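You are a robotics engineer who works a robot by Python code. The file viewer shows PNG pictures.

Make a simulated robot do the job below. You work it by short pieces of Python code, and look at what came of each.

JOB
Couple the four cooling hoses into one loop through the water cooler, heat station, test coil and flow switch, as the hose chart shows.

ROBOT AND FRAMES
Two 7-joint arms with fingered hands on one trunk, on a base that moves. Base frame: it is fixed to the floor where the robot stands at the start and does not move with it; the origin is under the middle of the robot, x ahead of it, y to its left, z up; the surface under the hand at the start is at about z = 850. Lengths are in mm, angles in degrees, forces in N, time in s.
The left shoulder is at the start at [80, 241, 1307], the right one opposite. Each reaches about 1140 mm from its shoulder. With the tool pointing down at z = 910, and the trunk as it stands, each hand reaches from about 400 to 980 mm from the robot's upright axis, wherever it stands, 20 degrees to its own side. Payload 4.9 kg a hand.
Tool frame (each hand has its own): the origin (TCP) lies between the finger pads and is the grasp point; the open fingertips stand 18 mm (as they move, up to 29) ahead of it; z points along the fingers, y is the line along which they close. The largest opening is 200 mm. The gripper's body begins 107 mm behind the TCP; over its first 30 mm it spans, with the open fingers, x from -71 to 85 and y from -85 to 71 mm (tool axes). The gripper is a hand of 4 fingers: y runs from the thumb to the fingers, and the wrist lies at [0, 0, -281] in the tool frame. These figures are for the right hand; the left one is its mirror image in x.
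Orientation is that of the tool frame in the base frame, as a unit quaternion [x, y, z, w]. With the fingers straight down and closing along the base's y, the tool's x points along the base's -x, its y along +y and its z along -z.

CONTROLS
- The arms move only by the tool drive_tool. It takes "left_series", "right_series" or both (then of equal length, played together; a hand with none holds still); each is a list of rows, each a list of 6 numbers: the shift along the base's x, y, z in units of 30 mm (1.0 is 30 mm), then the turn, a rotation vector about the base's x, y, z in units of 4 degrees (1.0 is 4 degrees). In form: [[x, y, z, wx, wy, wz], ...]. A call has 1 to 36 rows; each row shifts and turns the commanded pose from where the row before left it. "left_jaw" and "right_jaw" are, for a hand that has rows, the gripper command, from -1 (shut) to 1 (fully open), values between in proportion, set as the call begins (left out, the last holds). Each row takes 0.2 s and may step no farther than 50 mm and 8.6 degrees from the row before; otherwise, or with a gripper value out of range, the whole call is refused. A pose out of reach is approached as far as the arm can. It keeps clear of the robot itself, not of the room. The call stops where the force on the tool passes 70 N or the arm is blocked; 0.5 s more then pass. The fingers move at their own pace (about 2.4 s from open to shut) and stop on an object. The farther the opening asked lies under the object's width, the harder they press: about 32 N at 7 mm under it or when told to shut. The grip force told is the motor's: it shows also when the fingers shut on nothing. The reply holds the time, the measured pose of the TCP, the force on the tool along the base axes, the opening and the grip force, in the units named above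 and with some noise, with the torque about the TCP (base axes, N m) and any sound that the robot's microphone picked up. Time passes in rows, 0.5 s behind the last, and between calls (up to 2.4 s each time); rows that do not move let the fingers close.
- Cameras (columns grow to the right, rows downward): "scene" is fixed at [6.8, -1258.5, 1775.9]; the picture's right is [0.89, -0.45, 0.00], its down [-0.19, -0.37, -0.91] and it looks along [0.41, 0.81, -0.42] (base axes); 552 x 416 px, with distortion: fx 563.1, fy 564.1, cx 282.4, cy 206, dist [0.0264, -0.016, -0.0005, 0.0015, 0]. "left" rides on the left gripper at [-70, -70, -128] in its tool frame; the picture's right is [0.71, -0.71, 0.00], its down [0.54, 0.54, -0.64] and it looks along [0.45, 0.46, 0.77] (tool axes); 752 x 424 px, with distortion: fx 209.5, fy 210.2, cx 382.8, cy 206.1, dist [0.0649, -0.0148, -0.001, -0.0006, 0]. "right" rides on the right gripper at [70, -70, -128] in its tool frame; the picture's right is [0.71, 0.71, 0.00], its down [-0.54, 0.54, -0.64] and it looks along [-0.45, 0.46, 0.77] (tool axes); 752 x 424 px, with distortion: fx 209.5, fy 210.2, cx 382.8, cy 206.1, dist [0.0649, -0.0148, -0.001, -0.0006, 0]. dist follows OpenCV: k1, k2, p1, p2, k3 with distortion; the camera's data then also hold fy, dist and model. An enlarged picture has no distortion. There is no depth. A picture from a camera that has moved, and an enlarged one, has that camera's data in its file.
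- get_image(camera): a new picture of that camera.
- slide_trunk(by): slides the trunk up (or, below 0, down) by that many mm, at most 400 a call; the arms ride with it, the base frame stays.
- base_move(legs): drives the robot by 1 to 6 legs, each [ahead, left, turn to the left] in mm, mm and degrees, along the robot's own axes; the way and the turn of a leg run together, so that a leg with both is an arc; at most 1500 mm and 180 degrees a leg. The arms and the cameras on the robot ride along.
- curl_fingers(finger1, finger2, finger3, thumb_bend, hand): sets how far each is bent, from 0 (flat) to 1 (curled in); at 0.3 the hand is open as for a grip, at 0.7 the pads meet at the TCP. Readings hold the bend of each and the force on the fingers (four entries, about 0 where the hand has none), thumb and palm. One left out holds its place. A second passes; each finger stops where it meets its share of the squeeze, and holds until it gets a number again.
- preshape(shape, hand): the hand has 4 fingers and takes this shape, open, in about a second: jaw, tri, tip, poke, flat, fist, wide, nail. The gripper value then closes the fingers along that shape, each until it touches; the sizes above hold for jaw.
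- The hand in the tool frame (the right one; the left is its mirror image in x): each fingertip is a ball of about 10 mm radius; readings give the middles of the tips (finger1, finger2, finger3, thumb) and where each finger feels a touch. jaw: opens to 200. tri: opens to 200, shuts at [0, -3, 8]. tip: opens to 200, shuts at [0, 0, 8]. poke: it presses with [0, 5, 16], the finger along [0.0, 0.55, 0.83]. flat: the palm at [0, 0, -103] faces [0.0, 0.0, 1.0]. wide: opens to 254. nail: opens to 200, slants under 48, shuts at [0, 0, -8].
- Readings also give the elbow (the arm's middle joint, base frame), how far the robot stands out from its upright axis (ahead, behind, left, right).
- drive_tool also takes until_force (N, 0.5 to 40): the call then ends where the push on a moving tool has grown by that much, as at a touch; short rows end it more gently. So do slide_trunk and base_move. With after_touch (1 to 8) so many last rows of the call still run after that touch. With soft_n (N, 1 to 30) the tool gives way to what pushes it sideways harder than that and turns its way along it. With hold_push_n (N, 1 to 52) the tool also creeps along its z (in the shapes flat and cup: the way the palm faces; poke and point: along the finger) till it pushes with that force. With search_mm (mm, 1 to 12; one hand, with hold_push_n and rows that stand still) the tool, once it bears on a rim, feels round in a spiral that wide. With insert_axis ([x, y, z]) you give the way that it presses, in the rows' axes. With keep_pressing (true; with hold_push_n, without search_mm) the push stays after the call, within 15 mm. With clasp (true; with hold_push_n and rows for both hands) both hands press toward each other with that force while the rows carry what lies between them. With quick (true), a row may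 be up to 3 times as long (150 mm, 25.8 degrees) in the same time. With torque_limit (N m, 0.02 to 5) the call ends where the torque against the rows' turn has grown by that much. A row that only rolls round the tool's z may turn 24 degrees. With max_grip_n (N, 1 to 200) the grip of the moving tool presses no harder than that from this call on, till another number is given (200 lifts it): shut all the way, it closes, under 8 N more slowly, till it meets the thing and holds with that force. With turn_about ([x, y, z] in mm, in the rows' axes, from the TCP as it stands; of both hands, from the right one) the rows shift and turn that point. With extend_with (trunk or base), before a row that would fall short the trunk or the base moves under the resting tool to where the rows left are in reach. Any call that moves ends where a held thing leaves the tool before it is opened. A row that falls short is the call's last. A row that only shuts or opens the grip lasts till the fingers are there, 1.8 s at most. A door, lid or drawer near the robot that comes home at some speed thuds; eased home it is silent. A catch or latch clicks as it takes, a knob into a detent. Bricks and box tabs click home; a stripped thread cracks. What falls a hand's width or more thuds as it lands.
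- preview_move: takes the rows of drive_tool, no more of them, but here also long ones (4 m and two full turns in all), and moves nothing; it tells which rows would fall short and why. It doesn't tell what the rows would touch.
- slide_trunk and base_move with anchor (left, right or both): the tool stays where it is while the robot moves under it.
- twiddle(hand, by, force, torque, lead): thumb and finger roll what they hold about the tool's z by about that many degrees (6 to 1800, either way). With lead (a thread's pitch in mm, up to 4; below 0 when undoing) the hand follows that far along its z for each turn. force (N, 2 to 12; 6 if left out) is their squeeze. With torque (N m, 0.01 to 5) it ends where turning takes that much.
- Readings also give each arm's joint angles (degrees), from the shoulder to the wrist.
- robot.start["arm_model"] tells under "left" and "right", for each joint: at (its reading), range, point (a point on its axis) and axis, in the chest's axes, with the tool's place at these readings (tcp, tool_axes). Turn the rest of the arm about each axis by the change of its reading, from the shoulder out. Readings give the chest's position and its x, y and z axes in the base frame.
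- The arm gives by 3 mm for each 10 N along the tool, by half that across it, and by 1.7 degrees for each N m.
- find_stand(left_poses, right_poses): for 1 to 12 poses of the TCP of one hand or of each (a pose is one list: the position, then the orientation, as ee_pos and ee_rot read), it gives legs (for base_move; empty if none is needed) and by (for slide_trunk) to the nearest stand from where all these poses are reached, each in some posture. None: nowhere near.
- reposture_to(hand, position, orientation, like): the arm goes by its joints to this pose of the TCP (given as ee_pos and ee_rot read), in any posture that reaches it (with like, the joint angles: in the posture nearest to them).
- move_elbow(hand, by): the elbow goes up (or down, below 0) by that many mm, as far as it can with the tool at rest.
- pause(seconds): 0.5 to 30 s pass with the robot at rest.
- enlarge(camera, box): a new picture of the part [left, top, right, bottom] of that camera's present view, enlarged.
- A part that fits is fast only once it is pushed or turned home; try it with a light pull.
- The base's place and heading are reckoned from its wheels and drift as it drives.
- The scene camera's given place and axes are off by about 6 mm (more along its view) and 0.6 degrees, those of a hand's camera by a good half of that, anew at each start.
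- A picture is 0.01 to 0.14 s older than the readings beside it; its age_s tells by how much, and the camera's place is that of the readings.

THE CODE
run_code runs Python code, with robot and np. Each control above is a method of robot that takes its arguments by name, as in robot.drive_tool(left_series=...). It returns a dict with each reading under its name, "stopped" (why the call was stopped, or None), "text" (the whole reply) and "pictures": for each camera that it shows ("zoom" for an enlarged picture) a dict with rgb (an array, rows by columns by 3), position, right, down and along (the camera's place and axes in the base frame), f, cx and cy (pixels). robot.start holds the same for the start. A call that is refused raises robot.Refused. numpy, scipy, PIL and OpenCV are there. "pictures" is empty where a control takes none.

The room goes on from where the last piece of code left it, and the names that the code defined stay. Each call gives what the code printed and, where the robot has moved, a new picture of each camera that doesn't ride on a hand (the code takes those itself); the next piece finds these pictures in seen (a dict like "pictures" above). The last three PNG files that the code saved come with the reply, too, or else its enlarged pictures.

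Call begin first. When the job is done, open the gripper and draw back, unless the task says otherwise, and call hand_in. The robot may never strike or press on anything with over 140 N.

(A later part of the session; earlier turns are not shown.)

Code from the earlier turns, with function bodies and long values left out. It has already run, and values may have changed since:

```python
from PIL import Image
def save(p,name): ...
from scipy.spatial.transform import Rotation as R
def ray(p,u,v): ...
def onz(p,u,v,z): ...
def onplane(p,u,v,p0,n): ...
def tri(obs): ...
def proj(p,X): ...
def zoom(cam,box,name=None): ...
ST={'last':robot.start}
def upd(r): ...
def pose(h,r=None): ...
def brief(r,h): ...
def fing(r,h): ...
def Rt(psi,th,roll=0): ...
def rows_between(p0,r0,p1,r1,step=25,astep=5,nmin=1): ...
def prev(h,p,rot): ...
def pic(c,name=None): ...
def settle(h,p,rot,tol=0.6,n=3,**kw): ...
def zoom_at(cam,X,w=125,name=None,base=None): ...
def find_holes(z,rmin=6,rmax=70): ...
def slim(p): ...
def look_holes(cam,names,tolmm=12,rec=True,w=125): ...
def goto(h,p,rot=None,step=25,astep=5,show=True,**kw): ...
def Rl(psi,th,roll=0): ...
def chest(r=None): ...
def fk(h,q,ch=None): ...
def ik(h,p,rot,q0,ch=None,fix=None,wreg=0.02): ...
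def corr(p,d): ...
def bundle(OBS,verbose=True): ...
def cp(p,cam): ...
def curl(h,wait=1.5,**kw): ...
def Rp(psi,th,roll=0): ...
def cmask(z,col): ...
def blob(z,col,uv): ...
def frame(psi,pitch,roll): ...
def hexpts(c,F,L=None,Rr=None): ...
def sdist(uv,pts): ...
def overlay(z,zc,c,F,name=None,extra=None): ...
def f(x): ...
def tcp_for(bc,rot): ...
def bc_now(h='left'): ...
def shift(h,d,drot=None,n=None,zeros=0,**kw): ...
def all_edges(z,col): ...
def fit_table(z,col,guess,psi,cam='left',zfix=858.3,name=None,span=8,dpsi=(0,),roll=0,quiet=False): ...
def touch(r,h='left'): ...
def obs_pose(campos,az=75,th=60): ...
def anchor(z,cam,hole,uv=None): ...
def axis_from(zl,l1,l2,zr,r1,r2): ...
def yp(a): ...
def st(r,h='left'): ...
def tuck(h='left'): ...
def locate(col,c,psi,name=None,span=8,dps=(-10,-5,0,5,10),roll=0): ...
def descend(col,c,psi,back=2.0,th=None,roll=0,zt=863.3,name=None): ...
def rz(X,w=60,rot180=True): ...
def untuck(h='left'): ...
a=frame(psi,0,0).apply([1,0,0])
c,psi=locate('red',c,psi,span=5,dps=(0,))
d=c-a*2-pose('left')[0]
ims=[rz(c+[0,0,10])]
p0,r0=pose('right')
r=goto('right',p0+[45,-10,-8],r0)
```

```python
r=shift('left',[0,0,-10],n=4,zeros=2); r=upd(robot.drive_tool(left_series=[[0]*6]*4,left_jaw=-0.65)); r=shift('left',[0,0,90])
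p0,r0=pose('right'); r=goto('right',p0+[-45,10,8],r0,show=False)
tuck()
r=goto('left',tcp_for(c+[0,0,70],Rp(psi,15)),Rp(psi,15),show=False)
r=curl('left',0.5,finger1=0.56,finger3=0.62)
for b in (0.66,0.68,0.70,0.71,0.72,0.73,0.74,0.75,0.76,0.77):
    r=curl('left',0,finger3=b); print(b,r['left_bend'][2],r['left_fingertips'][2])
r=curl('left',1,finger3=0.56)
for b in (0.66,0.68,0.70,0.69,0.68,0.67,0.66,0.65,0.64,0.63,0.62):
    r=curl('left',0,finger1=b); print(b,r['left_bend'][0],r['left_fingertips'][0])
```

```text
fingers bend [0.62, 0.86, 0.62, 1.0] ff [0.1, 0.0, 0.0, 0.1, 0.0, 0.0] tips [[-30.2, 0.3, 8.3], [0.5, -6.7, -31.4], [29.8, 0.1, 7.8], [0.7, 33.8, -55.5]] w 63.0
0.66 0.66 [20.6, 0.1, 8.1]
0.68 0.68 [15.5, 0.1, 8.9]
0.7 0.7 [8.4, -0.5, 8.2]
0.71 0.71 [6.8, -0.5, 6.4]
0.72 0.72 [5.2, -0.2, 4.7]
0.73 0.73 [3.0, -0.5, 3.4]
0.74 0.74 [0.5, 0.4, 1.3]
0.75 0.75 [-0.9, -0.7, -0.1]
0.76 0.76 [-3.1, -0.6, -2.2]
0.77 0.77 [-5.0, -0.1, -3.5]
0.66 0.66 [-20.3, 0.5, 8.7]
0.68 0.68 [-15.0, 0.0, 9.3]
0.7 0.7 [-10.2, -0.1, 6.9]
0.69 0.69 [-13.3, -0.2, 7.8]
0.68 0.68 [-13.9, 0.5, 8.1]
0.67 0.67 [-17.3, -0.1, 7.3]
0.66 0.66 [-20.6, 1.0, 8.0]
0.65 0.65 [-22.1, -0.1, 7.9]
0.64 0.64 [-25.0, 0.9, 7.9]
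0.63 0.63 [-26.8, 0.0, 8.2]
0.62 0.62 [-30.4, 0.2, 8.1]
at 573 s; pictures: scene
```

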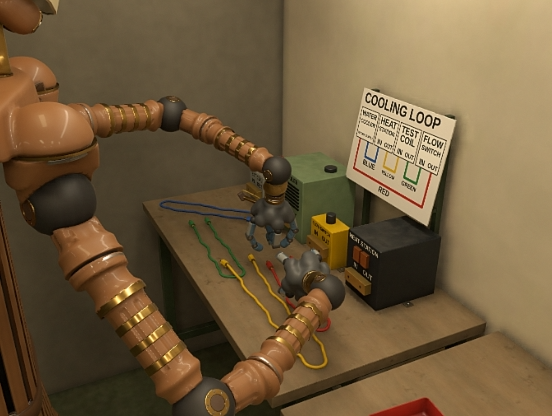

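```python
r=curl('left',0.5,finger1=0.62,finger3=0.62)
r=goto('left',tcp_for(c-a*10+[0,0,40],Rp(psi,15)),Rp(psi,15),show=False)
c,psi=locate('red',c,psi,span=10); a=frame(psi,0,0).apply([1,0,0])
c,psi=descend('red',c,psi,th=15)
r=shift('left',[0,0,1.0],zeros=2); print(bc_now(),r['left_mean force'])
r=curl('left',0,finger1=0.66,finger3=0.66); st(r)
r=curl('left',0,finger1=0.683,finger3=0.683); st(r); ims=[rz(c+[0,0,10])]
r=shift('left',[0,0,8],n=3); st(r); ims.append(rz(c+[0,0,16]))
for b3,b1 in ((0.70,0.67),(0.715,0.657),(0.73,0.646),(0.745,0.635)):
    r=curl('left',0,finger3=b3); st(r); r=curl('left',0,finger1=b1); st(r); ims.append(rz(c+[0,0,18]))
def grid(ims,name,cols=2):
    ims=[np.asarray(i)[:420,:752] for i in ims]; ims=[np.pad(i,((0,420-i.shape[0]),(0,752-i.shape[1]),(0,0))) for i in ims]
    while len(ims)%cols: ims.append(np.zeros_like(ims[0]))
    Image.fromarray(np.vstack([np.hstack(ims[i:i+cols]) for i in range(0,len(ims),cols)]).astype(np.uint8)).save(name)
grid(ims,'a.png')
```

```text
plug red [693.7 143.5 857.4] psi 81.6 medres 0.33 n 231 cost 0.5
plug red [694.6 142.5 856. ] psi 81.7 medres 0.35 n 230 cost 0.6
down [692.9 141.5 862.3] [-0.21, -0.15, 2.25] 1
[693.2 141.3 862.6] [-0.45, -0.36, 0.66]
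t 582.7 bend [0.66, 0.87, 0.66, 1.0] ff [0.1, 0.0, 0.0, 0.0, 0.0] tips [[-19.4, -0.3, 7.4], [-0.3, -7.9, -32.5], [20.2, 0.4, 8.1], [-0.3, 35.1, -55.9]] [] F [-0.14, -0.18, -0.3] 
t 583.8 bend [0.67, 0.87, 0.67, 1.0] ff [6.1, 0.1, 5.7, 0.0, 0.1] tips [[-15.8, 0.6, 9.8], [-0.3, -7.9, -32.5], [15.5, 0.3, 10.0], [-0.3, 35.1, -55.9]] ['left_touch: [[-9.1, 0.6, 13.4], -, [9.0, 1.4, 12.8], -]'] F [0.06, -0.21, 1.18] 
t 584.7 bend [0.67, 0.87, 0.67, 1.0] ff [4.6, 0.1, 4.6, 0.0, 0.1] tips [[-15.8, 0.6, 9.2], [-0.3, -7.9, -32.5], [14.2, -0.7, 7.7], [-0.3, 33.8, -55.9]] ['left_touch: [[-9.4, 1.2, 13.5], -, [8.7, 0.9, 12.8], -]'] F [0.1, 0.5, -0.5] 
t 586.1 bend [0.69, 0.87, 0.68, 1.0] ff [0.2, 0.0, 0.5, 0.0, 0.0] tips [[-14.1, 0.0, 7.2], [-0.3, -7.9, -32.5], [12.9, 1.6, 8.8], [0.3, 35.0, -55.9]] ['left_touch: [-, -, [5.0, 1.6, 14.1], -]'] F [-0.01, 0.27, 0.48] 
t 587.2 bend [0.67, 0.87, 0.7, 1.0] ff [0.1, 0.1, 0.1, 0.0, 0.0] tips [[-17.3, 0.0, 7.3], [-0.3, -7.9, -32.5], [8.4, -0.6, 7.6], [0.3, 35.0, -55.9]] [] F [0.03, 0.21, 0.11] 
t 588.1 bend [0.67, 0.87, 0.71, 1.0] ff [0.2, 0.0, 0.3, 0.0, 0.0] tips [[-17.3, 0.0, 7.3], [-0.3, -7.9, -32.5], [8.1, -0.9, 6.6], [0.3, 35.0, -55.9]] [] F [-0.07, -0.1, 0.1] 
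t 589.0 bend [0.65, 0.87, 0.71, 1.0] ff [0.0, 0.0, 0.1, 0.0, 0.1] tips [[-22.9, 0.0, 7.6], [-0.3, -7.9, -32.5], [8.1, -0.9, 6.6], [0.3, 35.0, -55.9]] [] F [0.37, -0.15, 0.06] 
t 589.9 bend [0.65, 0.87, 0.73, 1.0] ff [0.0, 0.0, 0.1, 0.1, 0.0] tips [[-22.9, 0.0, 7.6], [-0.3, -7.9, -32.5], [2.8, 0.1, 2.5], [0.3, 35.0, -55.9]] [] F [-0.31, 0.02, 0.13] 
t 590.8 bend [0.64, 0.87, 0.73, 1.0] ff [0.0, 0.1, 0.1, 0.0, 0.0] tips [[-24.9, 0.0, 7.9], [-0.3, -7.9, -32.5], [2.8, 0.1, 2.5], [0.3, 35.0, -55.9]] [] F [0.09, 0.14, 0.07] 
t 591.7 bend [0.64, 0.87, 0.74, 1.0] ff [0.0, 0.0, 0.1, 0.0, 0.0] tips [[-24.9, 0.0, 7.9], [-0.3, -7.9, -32.5], [0.8, -0.2, 1.9], [0.3, 35.0, -55.9]] [] F [0.39, 0.08, 0.06] 
t 592.6 bend [0.63, 0.87, 0.74, 1.0] ff [0.1, 0.1, 0.1, 0.0, 0.0] tips [[-27.2, -0.4, 8.7], [-0.3, -7.9, -32.5], [0.8, -0.2, 1.9], [0.3, 35.0, -55.9]] [] F [-0.28, -0.01, 0.17]
at 593 s; pictures: scene, a.png
```

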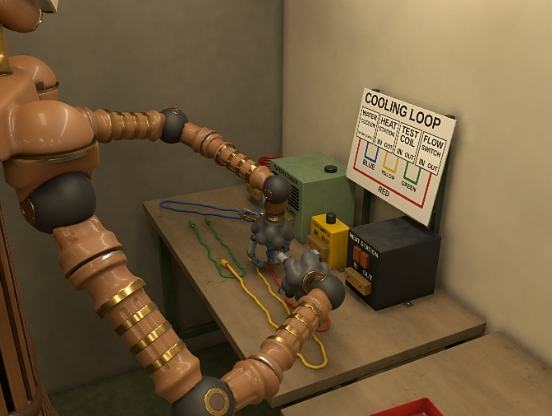

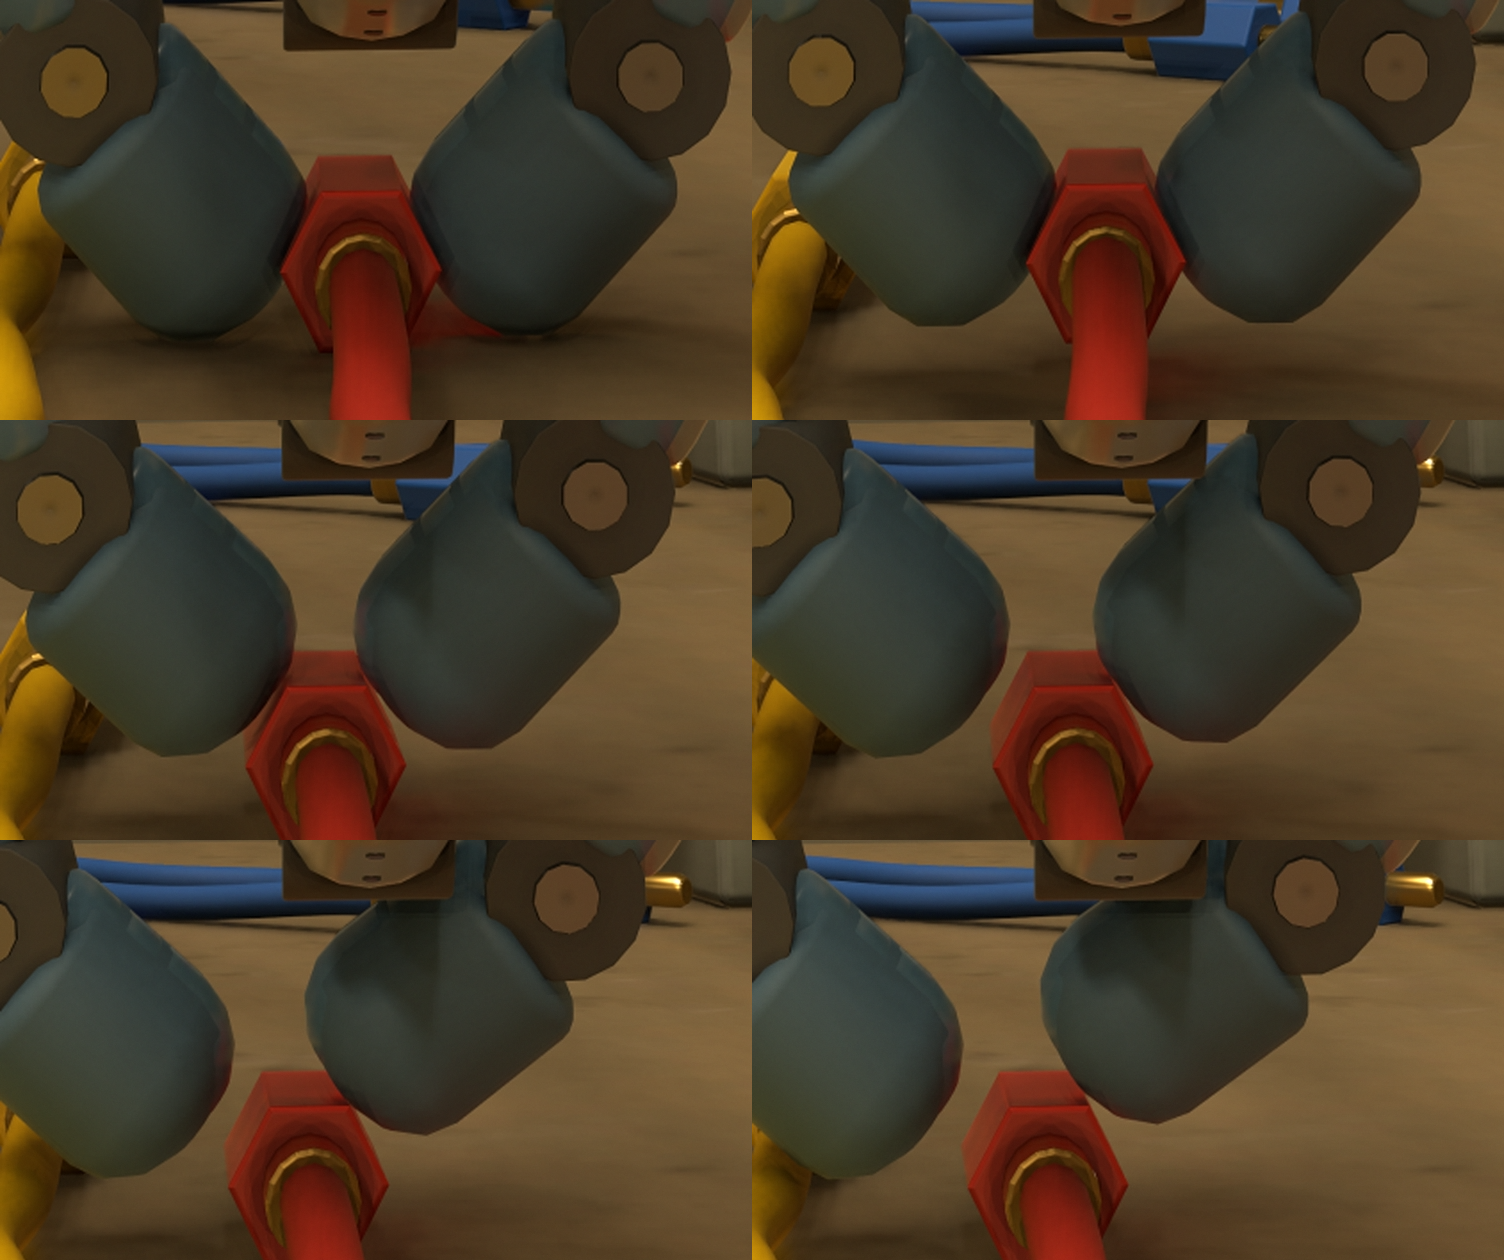

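```python
r=shift('left',[0,0,25]); r=curl('left',1,finger1=0.62,finger3=0.62)
r=goto('left',tcp_for(c-a*25+[0,0,40],Rp(psi,25)),Rp(psi,25),show=False)
c,psi=locate('red',c,psi,span=10); a=frame(psi,0,0).apply([1,0,0])
c,psi=descend('red',c,psi,th=25,back=21.5)
r=shift('left',[0,0,1.0],zeros=2); print(bc_now(),r['left_mean force'])
r=curl('left',0,finger1=0.67,finger3=0.67); st(r)
r=curl('left',0,finger1=0.70,finger3=0.70); st(r); ims=[rz(c+[0,0,10]),zoom('left',[330,125,455,195])['rgb']]
r=shift('left',[0,0,10],n=3); st(r); 
r=upd(robot.pause(seconds=4)); st(r); ims+= [rz(c+[0,0,16]),zoom('left',[330,125,455,195])['rgb']]
grid(ims,'a.png')
```

```text
plug red [685.7 148.7 857.4] psi 84.8 medres 0.31 n 250 cost 1.9
plug red [685.8 147.3 857.9] psi 84.7 medres 0.34 n 250 cost 0.2
down [683.3 125.2 864.7] [-1.36, -0.86, 4.67] 0
[683.1 126.  864. ] [-1.58, -0.67, 2.96]
t 603.0 bend [0.67, 0.87, 0.67, 1.0] ff [0.0, 0.0, 0.1, 0.1, 0.0] tips [[-18.5, 0.3, 7.4], [-1.0, -7.0, -31.5], [16.9, -0.3, 7.7], [0.3, 35.0, -55.9]] [] F [-1.17, -0.42, 2.55] 
t 604.3 bend [0.69, 0.87, 0.68, 1.0] ff [7.2, 0.0, 5.8, 0.0, 0.0] tips [[-11.6, 0.8, 10.1], [-1.0, -7.0, -31.5], [11.9, 0.2, 10.1], [0.3, 35.0, -55.9]] ['left_touch: [[-4.7, 1.6, 12.6], -, [5.0, 0.9, 12.4], -]'] F [0.07, -0.69, 1.76] 
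t 605.2 bend [0.69, 0.87, 0.68, 1.0] ff [5.0, 0.0, 4.4, 0.0, 0.1] tips [[-10.9, 0.9, 9.6], [-1.0, -7.0, -31.5], [12.3, 0.8, 9.1], [0.3, 35.0, -55.9]] ['left_touch: [[-3.6, 2.0, 13.1], -, [4.8, 2.4, 13.6], -]'] F [-0.3, 0.2, -0.3] 
t 609.2 bend [0.69, 0.87, 0.68, 1.0] ff [5.1, 0.0, 4.5, 0.0, 0.0] tips [[-10.9, 0.9, 9.6], [-1.0, -7.0, -31.5], [12.3, 0.8, 9.1], [0.3, 35.0, -55.9]] ['left_touch: [[-3.8, 2.3, 12.9], -, [5.0, 1.6, 12.5], -]'] F [-0.08, -0.02, -0.28]
at 609 s; pictures: scene, a.png
```

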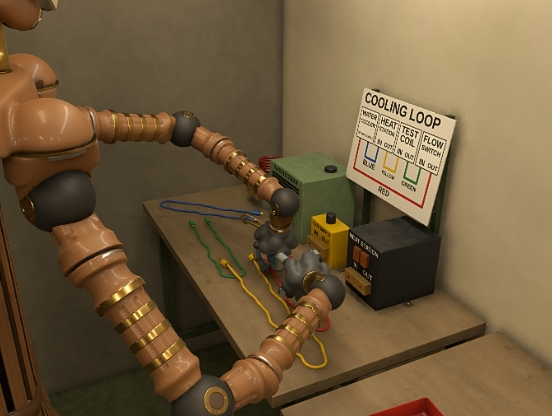

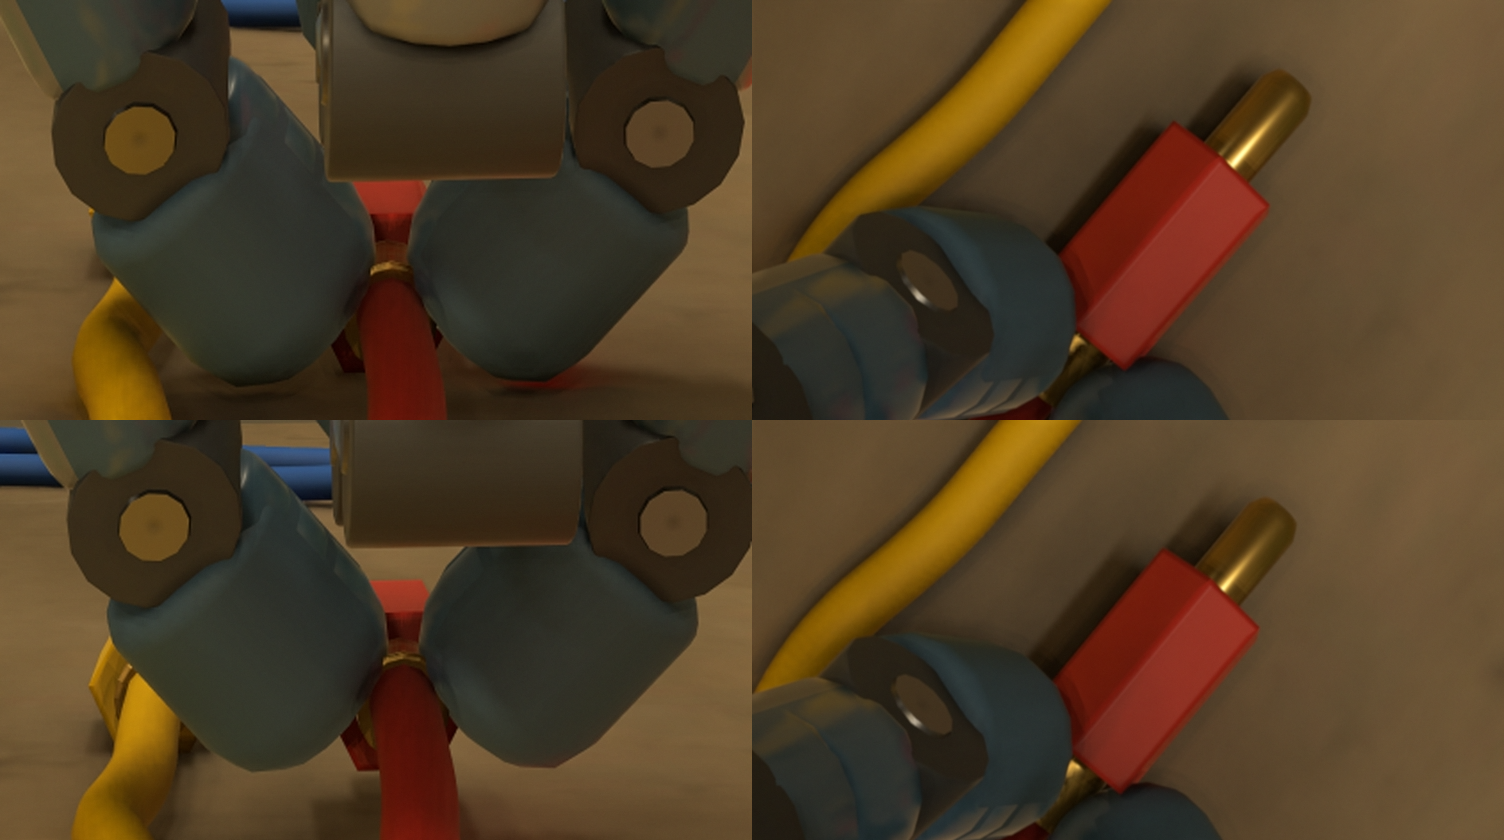

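```python
def carry(pts,th,step=8,astep=3,show=True):
    for x,y,zz,ps in pts:
        rot=Rp(ps,th); r=goto('left',tcp_for([x,y,zz],rot),rot,step=step,astep=astep,show=False)
        if show: st(r)
        if r['stopped'] or r['left_finger forces'][0]<1: print('LOST?'); return r
    return r
r=carry([(690,200,882,85),(700,300,882,75),(725,365,882,50),(755,395,882,25),(770,402,882,0)],25)
z=zoom('left',[330,115,455,185],'a.png'); pic('left','b.png')
```

```text
t 611.7 bend [0.69, 0.87, 0.68, 1.0] ff [5.0, 0.0, 4.6, 0.0, 0.0] tips [[-10.9, 0.9, 9.6], [-1.0, -7.0, -31.5], [12.3, 0.8, 9.1], [0.3, 35.0, -55.9]] ['left_touch: [[-5.1, 2.0, 12.2], -, [4.5, 1.4, 12.3], -]'] F [0.0, 0.4, 0.0] 
t 614.9 bend [0.69, 0.87, 0.68, 1.0] ff [4.8, 0.0, 4.6, 0.0, 0.0] tips [[-10.9, 0.9, 9.6], [-1.0, -7.0, -31.5], [12.3, 0.8, 9.1], [0.3, 35.0, -55.9]] ['left_touch: [[-4.7, 1.8, 12.9], -, [5.5, 3.2, 13.1], -]'] F [-0.5, -0.2, -0.9] 
t 617.1 bend [0.69, 0.87, 0.69, 1.0] ff [5.0, 0.0, 4.9, 0.0, 0.0] tips [[-11.2, 2.0, 9.8], [-1.0, -7.0, -31.5], [12.3, 0.8, 9.1], [0.3, 35.0, -55.9]] ['left_touch: [[-5.1, 0.6, 13.6], -, [4.8, 3.2, 14.2], -]'] F [-0.1, -0.1, -0.2] 
t 619.9 bend [0.69, 0.87, 0.69, 1.0] ff [5.1, 0.0, 4.9, 0.1, 0.0] tips [[-11.2, 2.0, 9.8], [-1.0, -7.0, -31.5], [10.5, -0.2, 9.1], [0.3, 35.0, -55.9]] ['left_touch: [[-6.1, -0.2, 14.2], -, [5.2, 2.8, 11.8], -]'] F [0.8, 0.0, -1.0] 
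t 622.3 bend [0.69, 0.87, 0.7, 1.0] ff [5.7, 0.0, 6.2, 0.0, 0.0] tips [[-9.8, 3.2, 8.6], [-1.0, -7.0, -31.5], [9.1, -0.3, 7.9], [0.3, 35.0, -55.9]] ['left_touch: [[-9.4, -2.4, 19.5], -, [6.7, 2.8, 16.4], -]'] F [0.3, -0.3, 0.2]
at 622 s; pictures: scene, a.png, b.png
```

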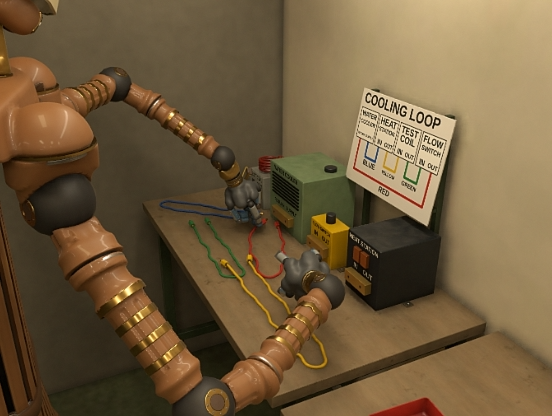

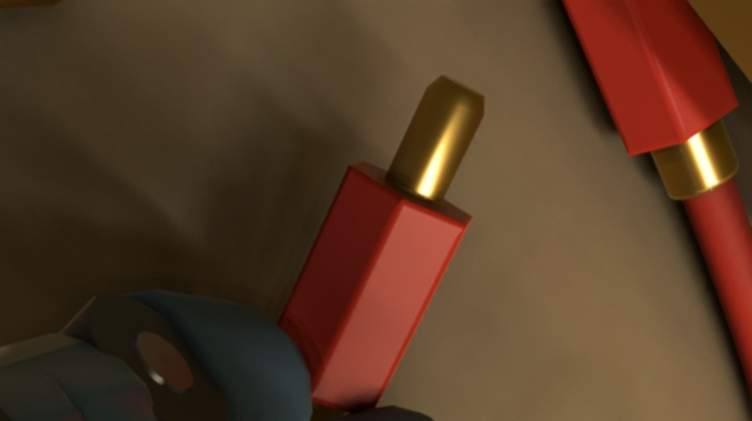

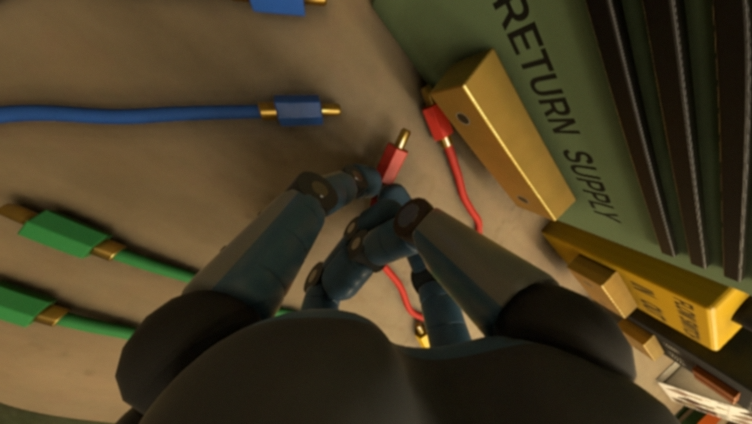

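```python
zoom('scene',[190,185,320,295],'a.png'); pic('right','b.png'); zoom_at('right',[770,350,880],w=90,name='c.png')
r=ST['last']; print(r['left_ft_torque'])
```

```text
[0.0, 0.01, 0.03]
at 622 s; pictures: a.png, b.png, c.png
```

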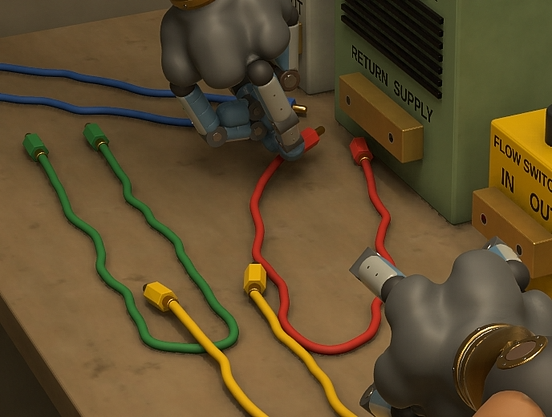

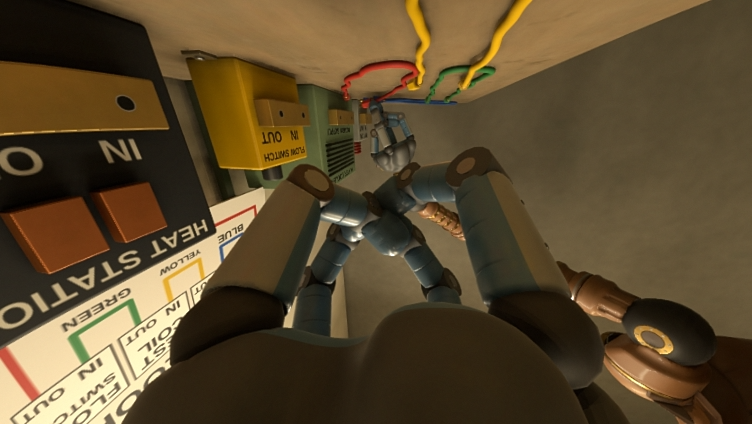

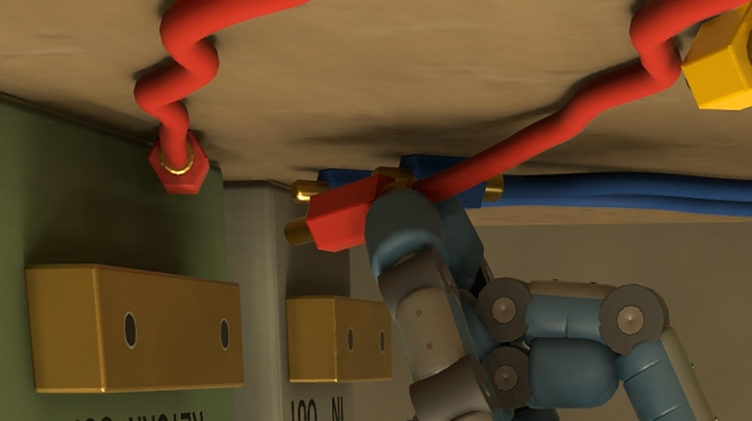

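```python
r=carry([(758,396,876,25),(735,368,874,55),(722,330,874,80),(722,260,874,88)],25)
r=shift('left',[0,0,-12],n=8,until_force=2); st(r); print(bc_now())
r=curl('left',0.5,finger1=0.63,finger3=0.63); r=shift('left',[0,0,70]); 
pic('left','b.png'); zoom('scene',[190,185,320,295],'a.png')
```

```text
t 624.5 bend [0.69, 0.87, 0.7, 1.0] ff [5.8, 0.0, 5.7, 0.0, 0.0] tips [[-9.8, 3.2, 8.6], [-1.0, -7.0, -31.5], [9.1, -0.3, 7.9], [0.3, 35.0, -55.9]] ['left_touch: [[-9.6, -3.3, 19.3], -, [5.6, 0.7, 17.2], -]'] F [0.6, 0.2, -0.3] 
t 627.1 bend [0.69, 0.87, 0.7, 1.0] ff [5.8, 0.1, 5.7, 0.1, 0.0] tips [[-9.8, 3.2, 8.6], [-1.0, -7.0, -31.5], [7.9, -1.2, 7.8], [0.3, 35.0, -55.9]] ['left_touch: [[-8.3, -3.0, 19.7], -, [6.0, -2.9, 16.9], -]'] F [-0.2, -0.2, -0.2] 
t 629.5 bend [0.69, 0.87, 0.7, 1.0] ff [5.9, 0.1, 6.1, 0.0, 0.0] tips [[-10.6, 2.3, 9.6], [-0.2, -7.5, -31.3], [8.2, 0.7, 8.3], [0.3, 35.0, -55.9]] ['left_touch: [[-9.0, -3.4, 20.0], -, [6.2, -3.8, 17.3], -]'] F [-0.8, 0.7, -0.6] 
t 632.4 bend [0.69, 0.87, 0.7, 1.0] ff [5.9, 0.0, 6.1, 0.0, 0.1] tips [[-10.6, 2.3, 9.6], [-0.2, -7.5, -31.3], [8.2, 0.7, 8.3], [0.3, 35.0, -55.9]] ['left_touch: [[-8.9, -2.6, 19.6], -, [5.0, -4.5, 17.3], -]'] F [0.0, 0.4, -0.7] 
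t 634.3 bend [0.69, 0.87, 0.7, 1.0] ff [6.0, 0.1, 6.1, 0.0, 0.1] tips [[-10.6, 2.3, 9.6], [0.3, -8.7, -31.0], [7.7, -1.6, 7.9], [0.3, 35.0, -55.9]] ['left_touch: [[-7.8, -2.0, 19.3], -, [5.9, -3.4, 18.4], -]'] F [-0.3, 0.9, 0.4] stopped in row 7 (left hand): the force on the tool changed by as much as was asked; the commanded pose now lies on the row's line, as far along as the tool got
[724.7 260.9 869.4]
at 637 s; pictures: scene, b.png, a.png
```

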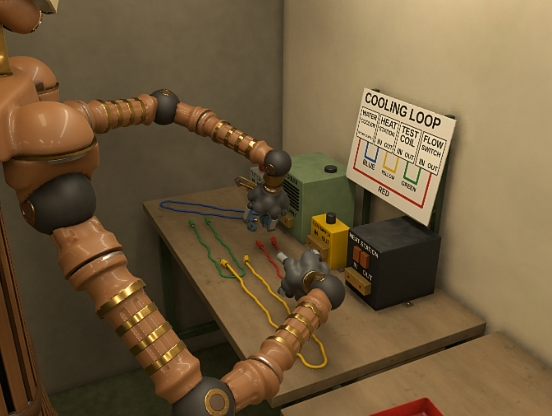

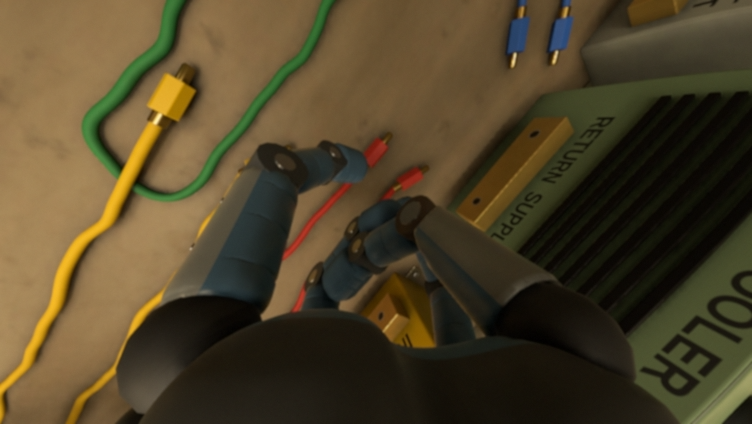

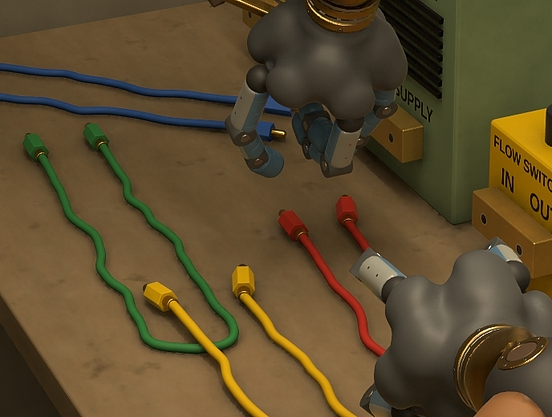

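```python
def Rx(psi,th=0,roll=0):
    return R.from_euler('z',psi,degrees=True)*R.from_euler('y',-th,degrees=True)*R.from_euler('x',roll,degrees=True)*R.from_euler('z',-45,degrees=True)*R.from_quat([1,0,0,0])
untuck()
r=upd(robot.preshape(shape='jaw',hand='left')) if False else None
r=curl('left',1.5,finger1=0.62,finger2=0.62,finger3=0.62,thumb_bend=0.62); st(r)
r=goto('left',tcp_for([720,300,930],Rx(85)),Rx(85))
for b in (0.64,0.66,0.68):
    r=curl('left',0.5,finger1=b,finger2=b,finger3=b,thumb_bend=b); st(r)
r=curl('left',0.5,finger1=0.62,finger2=0.62,finger3=0.62,thumb_bend=0.62); st(r)
PL=cp(pic('left','b.png'),'left')
```

```text
t 648.0 bend [0.62, 0.62, 0.62, 0.62] ff [0.0, 0.0, 0.0, 0.0, 0.0] tips [[-29.8, 0.3, 7.0], [-0.2, 30.1, 9.1], [30.1, -0.2, 8.9], [0.5, -30.1, 8.1]] [] F [-0.01, 0.01, -0.04] 
goto left pos [720.6 297.2 939.2] err [ 0.6 -2.8  1.2] aerr [-0.1 -0.1  0.3] F [-0.8, -1.4, 0.1] stop None elbow [389.5, 555.9, 1265.8] J [50.8, 78.5, -95.4, 93.4, 78.0, -85.0, -6.0] []
t 652.5 bend [0.64, 0.64, 0.64, 0.64] ff [0.0, 0.1, 0.1, 0.0, 0.0] tips [[-24.8, 0.5, 8.3], [-0.4, 25.1, 9.6], [25.0, -0.6, 7.8], [-0.1, -25.7, 8.5]] [] F [0.0, 0.03, -0.13] 
t 653.9 bend [0.66, 0.66, 0.66, 0.66] ff [0.1, 0.0, 0.0, 0.0, 0.1] tips [[-19.6, -0.2, 8.6], [-0.2, 19.9, 8.8], [20.3, 0.2, 7.6], [-0.3, -19.6, 7.7]] [] F [-0.2, -0.13, 0.36] 
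t 655.4 bend [0.68, 0.68, 0.68, 0.68] ff [0.0, 0.1, 0.1, 0.0, 0.0] tips [[-15.2, -0.2, 8.1], [0.0, 14.4, 9.4], [14.8, 0.1, 7.8], [0.1, -15.1, 8.5]] [] F [0.12, 0.39, 0.13] 
t 657.0 bend [0.62, 0.62, 0.62, 0.62] ff [0.0, 0.0, 0.1, 0.0, 0.0] tips [[-30.3, 0.5, 8.0], [0.1, 29.3, 8.3], [30.1, 0.1, 7.3], [0.4, -28.7, 8.4]] [] F [-0.05, 0.07, -0.06]
at 657 s; pictures: scene, b.png
```

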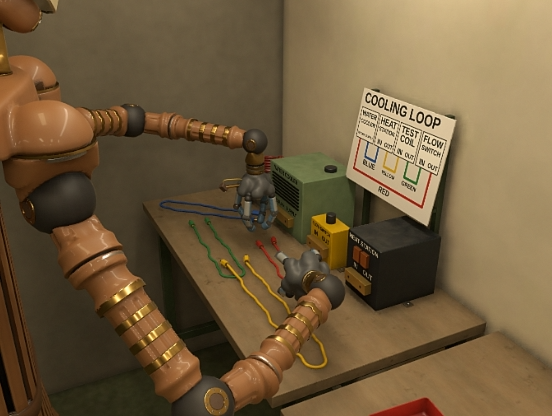

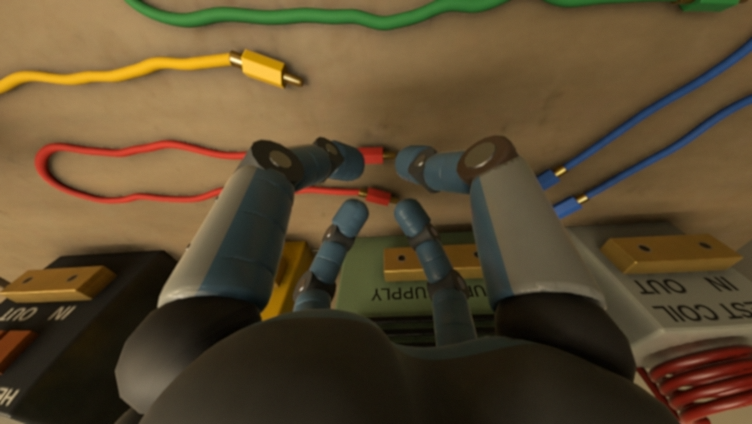

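```python
g=onz(PL,370,155,858); print(g)
def over(c,psi,back,h,lat=0,th=0):
    F=frame(psi,0,0); rot=Rx(psi,th)
    return goto('left',tcp_for(c+F.apply([-back,lat,h]),rot),rot,show=False)
r=over(g,85,10,55,-35); r=upd(robot.pause(seconds=0.5))
c,psi=locate('red',g,83,'a.png',span=10)
r=over(c,psi,20,30,-35); r=upd(robot.pause(seconds=0.5))
c,psi=locate('red',c,psi,'b.png',span=5,dps=(0,))
a=frame(psi,0,0).apply([1,0,0])
ro=Rt(psi,72)*R.from_euler('z',45,degrees=True); cam=c-a*400+[0,0,65]; p=cam-ro.apply([70,-70,-128]); print(p,prev('right',p,ro))
```

```text
[725.  285.6 858. ]
plug red [725.7 286.  857. ] psi 86.3 medres 0.48 n 319 cost 1.0
plug red [725.4 284.7 857.8] psi 86.3 medres 0.39 n 347 cost 0.5
[709.5  37.5 977.4] every row is in reach
right fingertips at the last pose, as now bent (base frame): [[707.0, 15.0, 974.0], [707.0, 20.0, 991.0], [720.0, 17.0, 983.0], [703.0, 2.0, 993.0]]
at 660 s; pictures: scene, a.png, b.png
```

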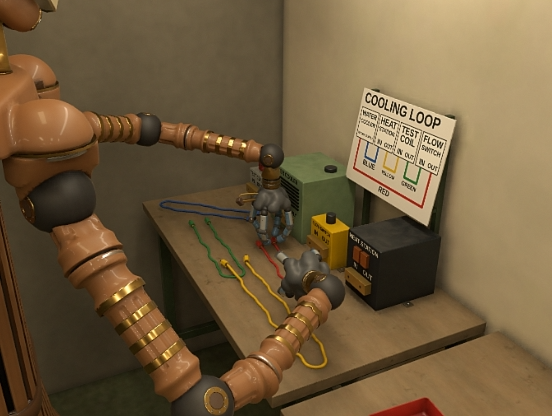

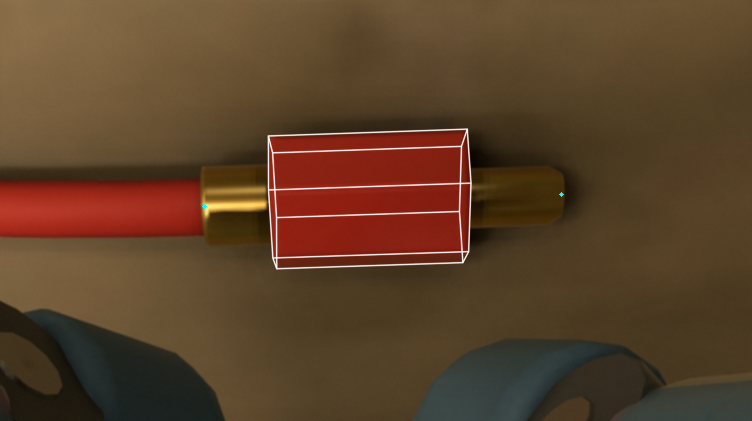

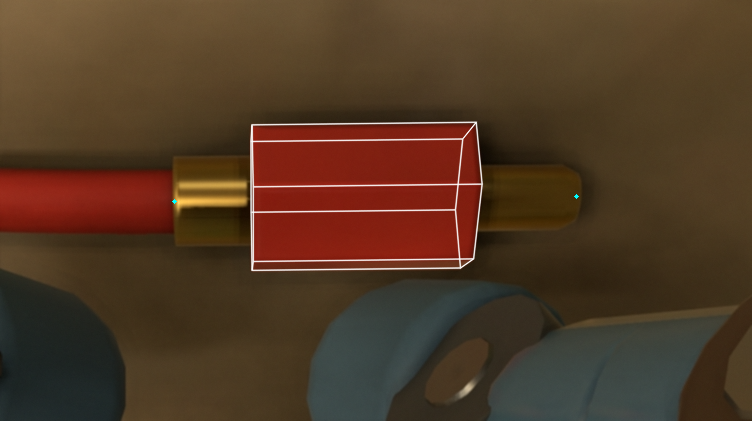

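```python
def all4(b,w=0): return curl('left',w,finger1=b,finger2=b,finger3=b,thumb_bend=b)
def touchdown(n=8,thr=0.9):
    for i in range(n):
        r=shift('left',[0,0,-1.0],zeros=2)
        if r['left_mean force'][2]>thr: break
    print('down',bc_now(),r['left_mean force'],i); return r
r=over(c,psi,36,25,0); r=all4(0.635); r=upd(robot.pause(seconds=0.5))
d=c-a*36-bc_now(); r=shift('left',[d[0],d[1],d[2]+8],zeros=2); r=touchdown()
r=shift('left',[0,0,1.2],zeros=2); print(bc_now(),r['left_mean force'])
def lz(): return zoom('left',[335,150,460,220])['rgb']
ims=[lz()]
r=all4(0.652); st(r)
r=curl('left',0,finger3=0.685,thumb_bend=0.685); st(r); ims.append(lz())
r=shift('left',[0,0,12],n=3,zeros=2); st(r); ims.append(lz()); ims.append(rz(c+[0,-20,16]))
grid(ims,'a.png')
```

```text
down [721.3 250.3 862.1] [0.28, -0.29, 1.03] 2
[722.9 250.  862. ] [-0.49, -0.24, 0.69]
t 667.1 bend [0.65, 0.65, 0.65, 0.65] ff [0.1, 0.0, 0.0, 0.0, 0.0] tips [[-22.5, -0.3, 8.2], [0.1, 23.6, 7.9], [22.3, -0.6, 8.5], [-0.2, -21.7, 8.3]] [] F [0.14, 0.24, -0.16] 
t 668.3 bend [0.65, 0.65, 0.67, 0.67] ff [0.0, 0.0, 10.0, 0.0, 7.7] tips [[-22.5, -0.3, 8.2], [0.1, 23.6, 7.9], [16.6, 2.4, 8.7], [0.2, -15.1, 7.9]] ['left_touch: [-, -, [12.4, -2.7, 11.3], [3.3, -10.9, 10.7]]'] F [-0.07, 0.56, 1.78] 
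t 669.3 bend [0.65, 0.65, 0.67, 0.67] ff [0.0, 0.0, 8.4, 0.1, 7.3] tips [[-22.5, -0.3, 8.2], [0.1, 23.6, 7.9], [16.6, 0.9, 9.2], [-0.3, -16.2, 7.2]] ['left_touch: [-, -, [11.8, -4.2, 12.3], [3.9, -11.0, 11.2]]'] F [-0.38, 0.56, 0.1]
at 669 s; pictures: scene, a.png
```

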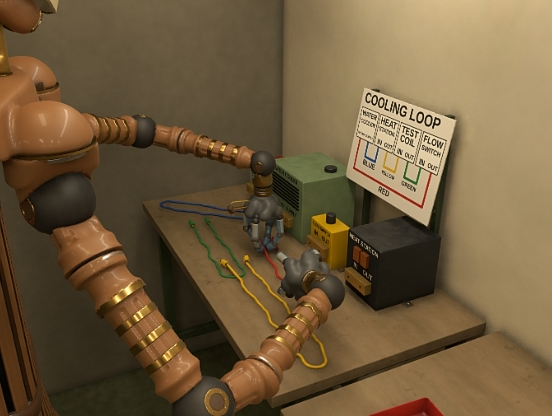

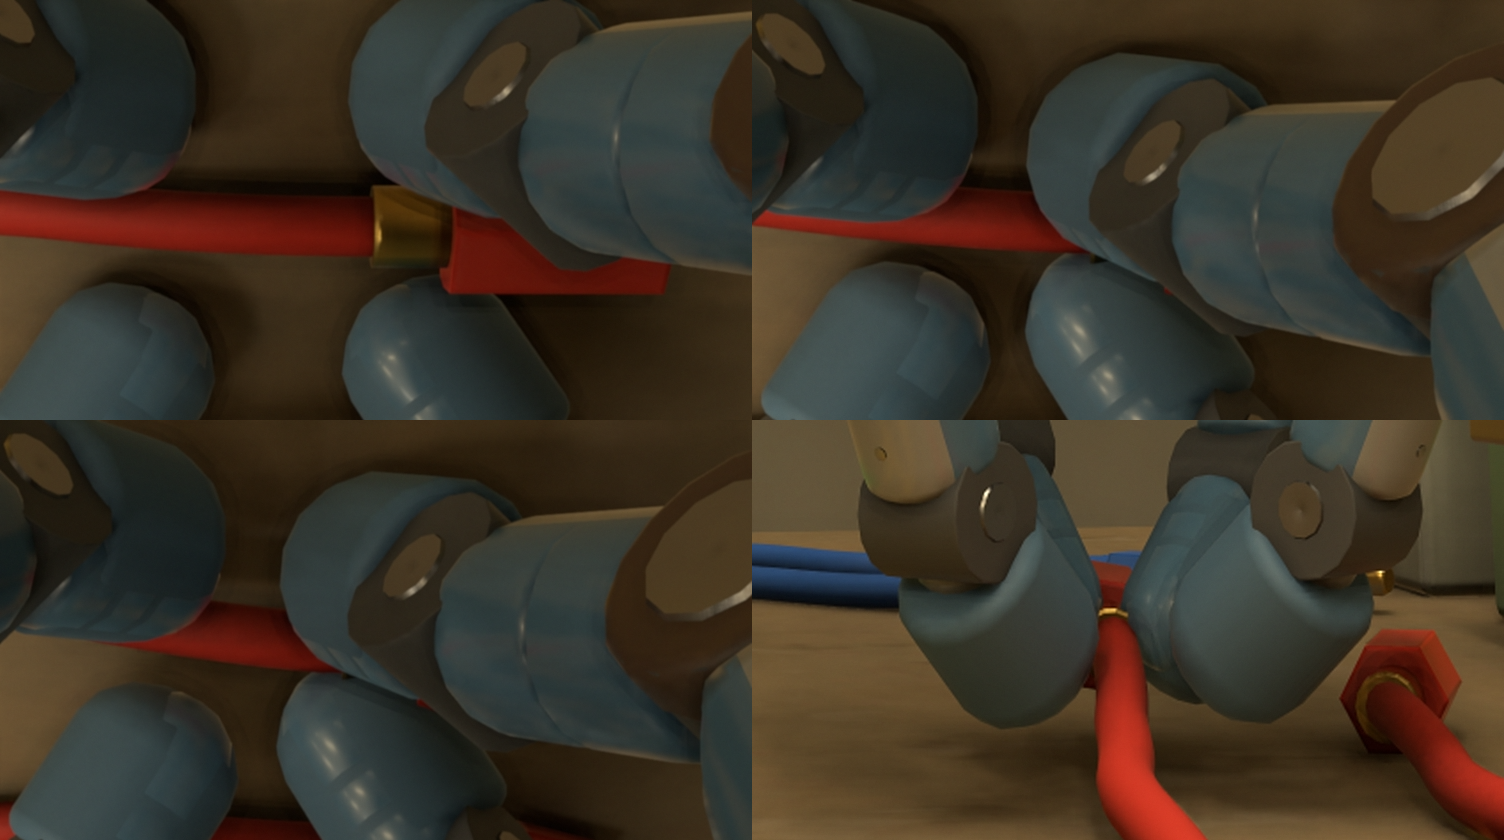

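```python
def tilt_about(h,pt,dth,psi,d=(0,0,0),n=None,zeros=1):
    w=frame(psi,0,0).apply([0,-dth,0]); n=n or int(np.ceil(abs(dth)/3))
    return shift(h,d,w,n=n,zeros=zeros,turn_about=list(map(float,np.array(pt)-pose(h)[0])))
fp=bc_now()+a*11.5+[0,0,-4]
r=tilt_about('left',fp,20,psi,d=(0,0,8)); st(r); print(bc_now())
ims=[lz(),rz(c+[0,-20,22])]
grid(ims,'a.png')
```

```text
t 671.8 bend [0.65, 0.65, 0.67, 0.67] ff [0.1, 0.0, 8.3, 0.0, 7.5] tips [[-22.5, -0.3, 8.2], [0.1, 23.6, 7.9], [16.4, 1.9, 8.3], [0.0, -15.4, 6.6]] ['left_touch: [-, -, [11.3, -2.6, 11.3], [3.6, -10.9, 10.6]]'] F [-0.5, 0.1, -0.1] 
[722.8 248.5 877.6]
at 672 s; pictures: scene, a.png
```

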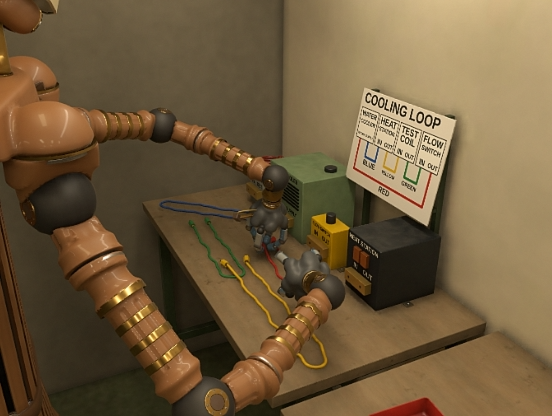

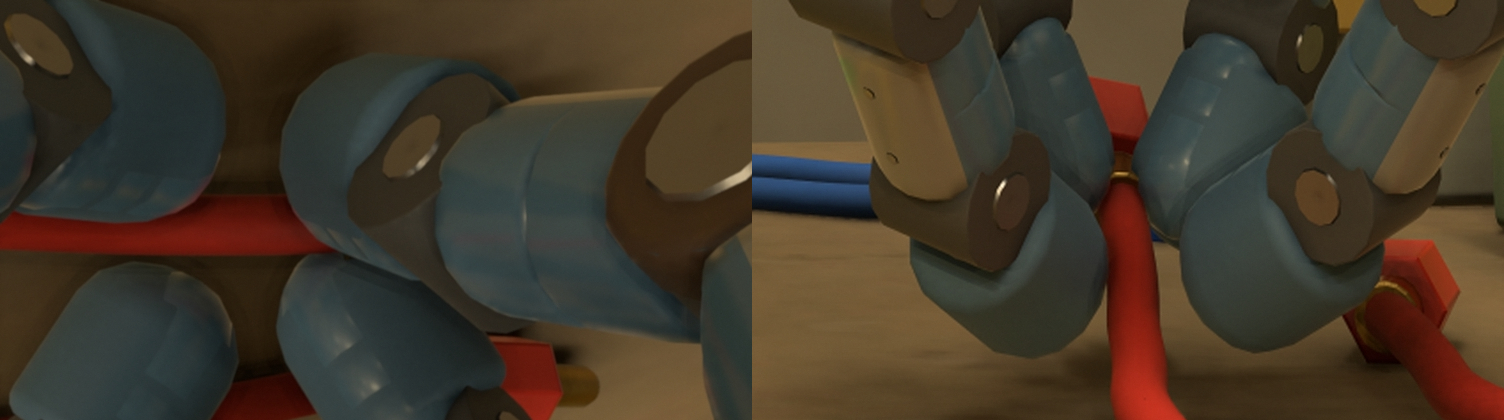

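```python
import re
def touches(n=4,h='left'):
    T=[];Ft=[];FF=[]
    for i in range(n):
        r=upd(robot.pause(seconds=0.5))
        t=r.get(h+'_touch'); 
        l=touch(r,h)
        if not l: return None
        arr=eval(l[0].split(':',1)[1].replace('-,','None,').replace('-]','None]'))
        T.append([x if x is not None else [np.nan]*3 for x in arr]); Ft.append(r[h+'_fingertips']); FF.append(np.array(r[h+'_finger forces'])[[0,1,2,4]])
    T=np.mean(T,0);Ft=np.mean(Ft,0)
    M=(Rx(0).as_matrix())
    print('forces',np.mean(FF,0)); 
    for nm,t,f in zip(('f1 RL','f2 RR','f3 FR','th FL'),T,Ft): print(nm,'tip',M@f,'touch-tip',M@(t-f))
    return T,Ft
r=curl('left',0,finger1=0.685,finger2=0.685); st(r); touches(3)
grid([lz(),rz(c+[0,-20,22])],'a.png')
```

```text
t 672.7 bend [0.68, 0.68, 0.68, 0.68] ff [0.1, 0.1, 0.0, 0.0, 0.0] tips [[-15.9, -0.1, 8.4], [0.2, 15.1, 7.9], [14.6, -0.5, 8.0], [0.0, -15.0, 8.2]] [] F [0.01, -0.13, -0.07]
at 673 s; pictures: scene, a.png
```

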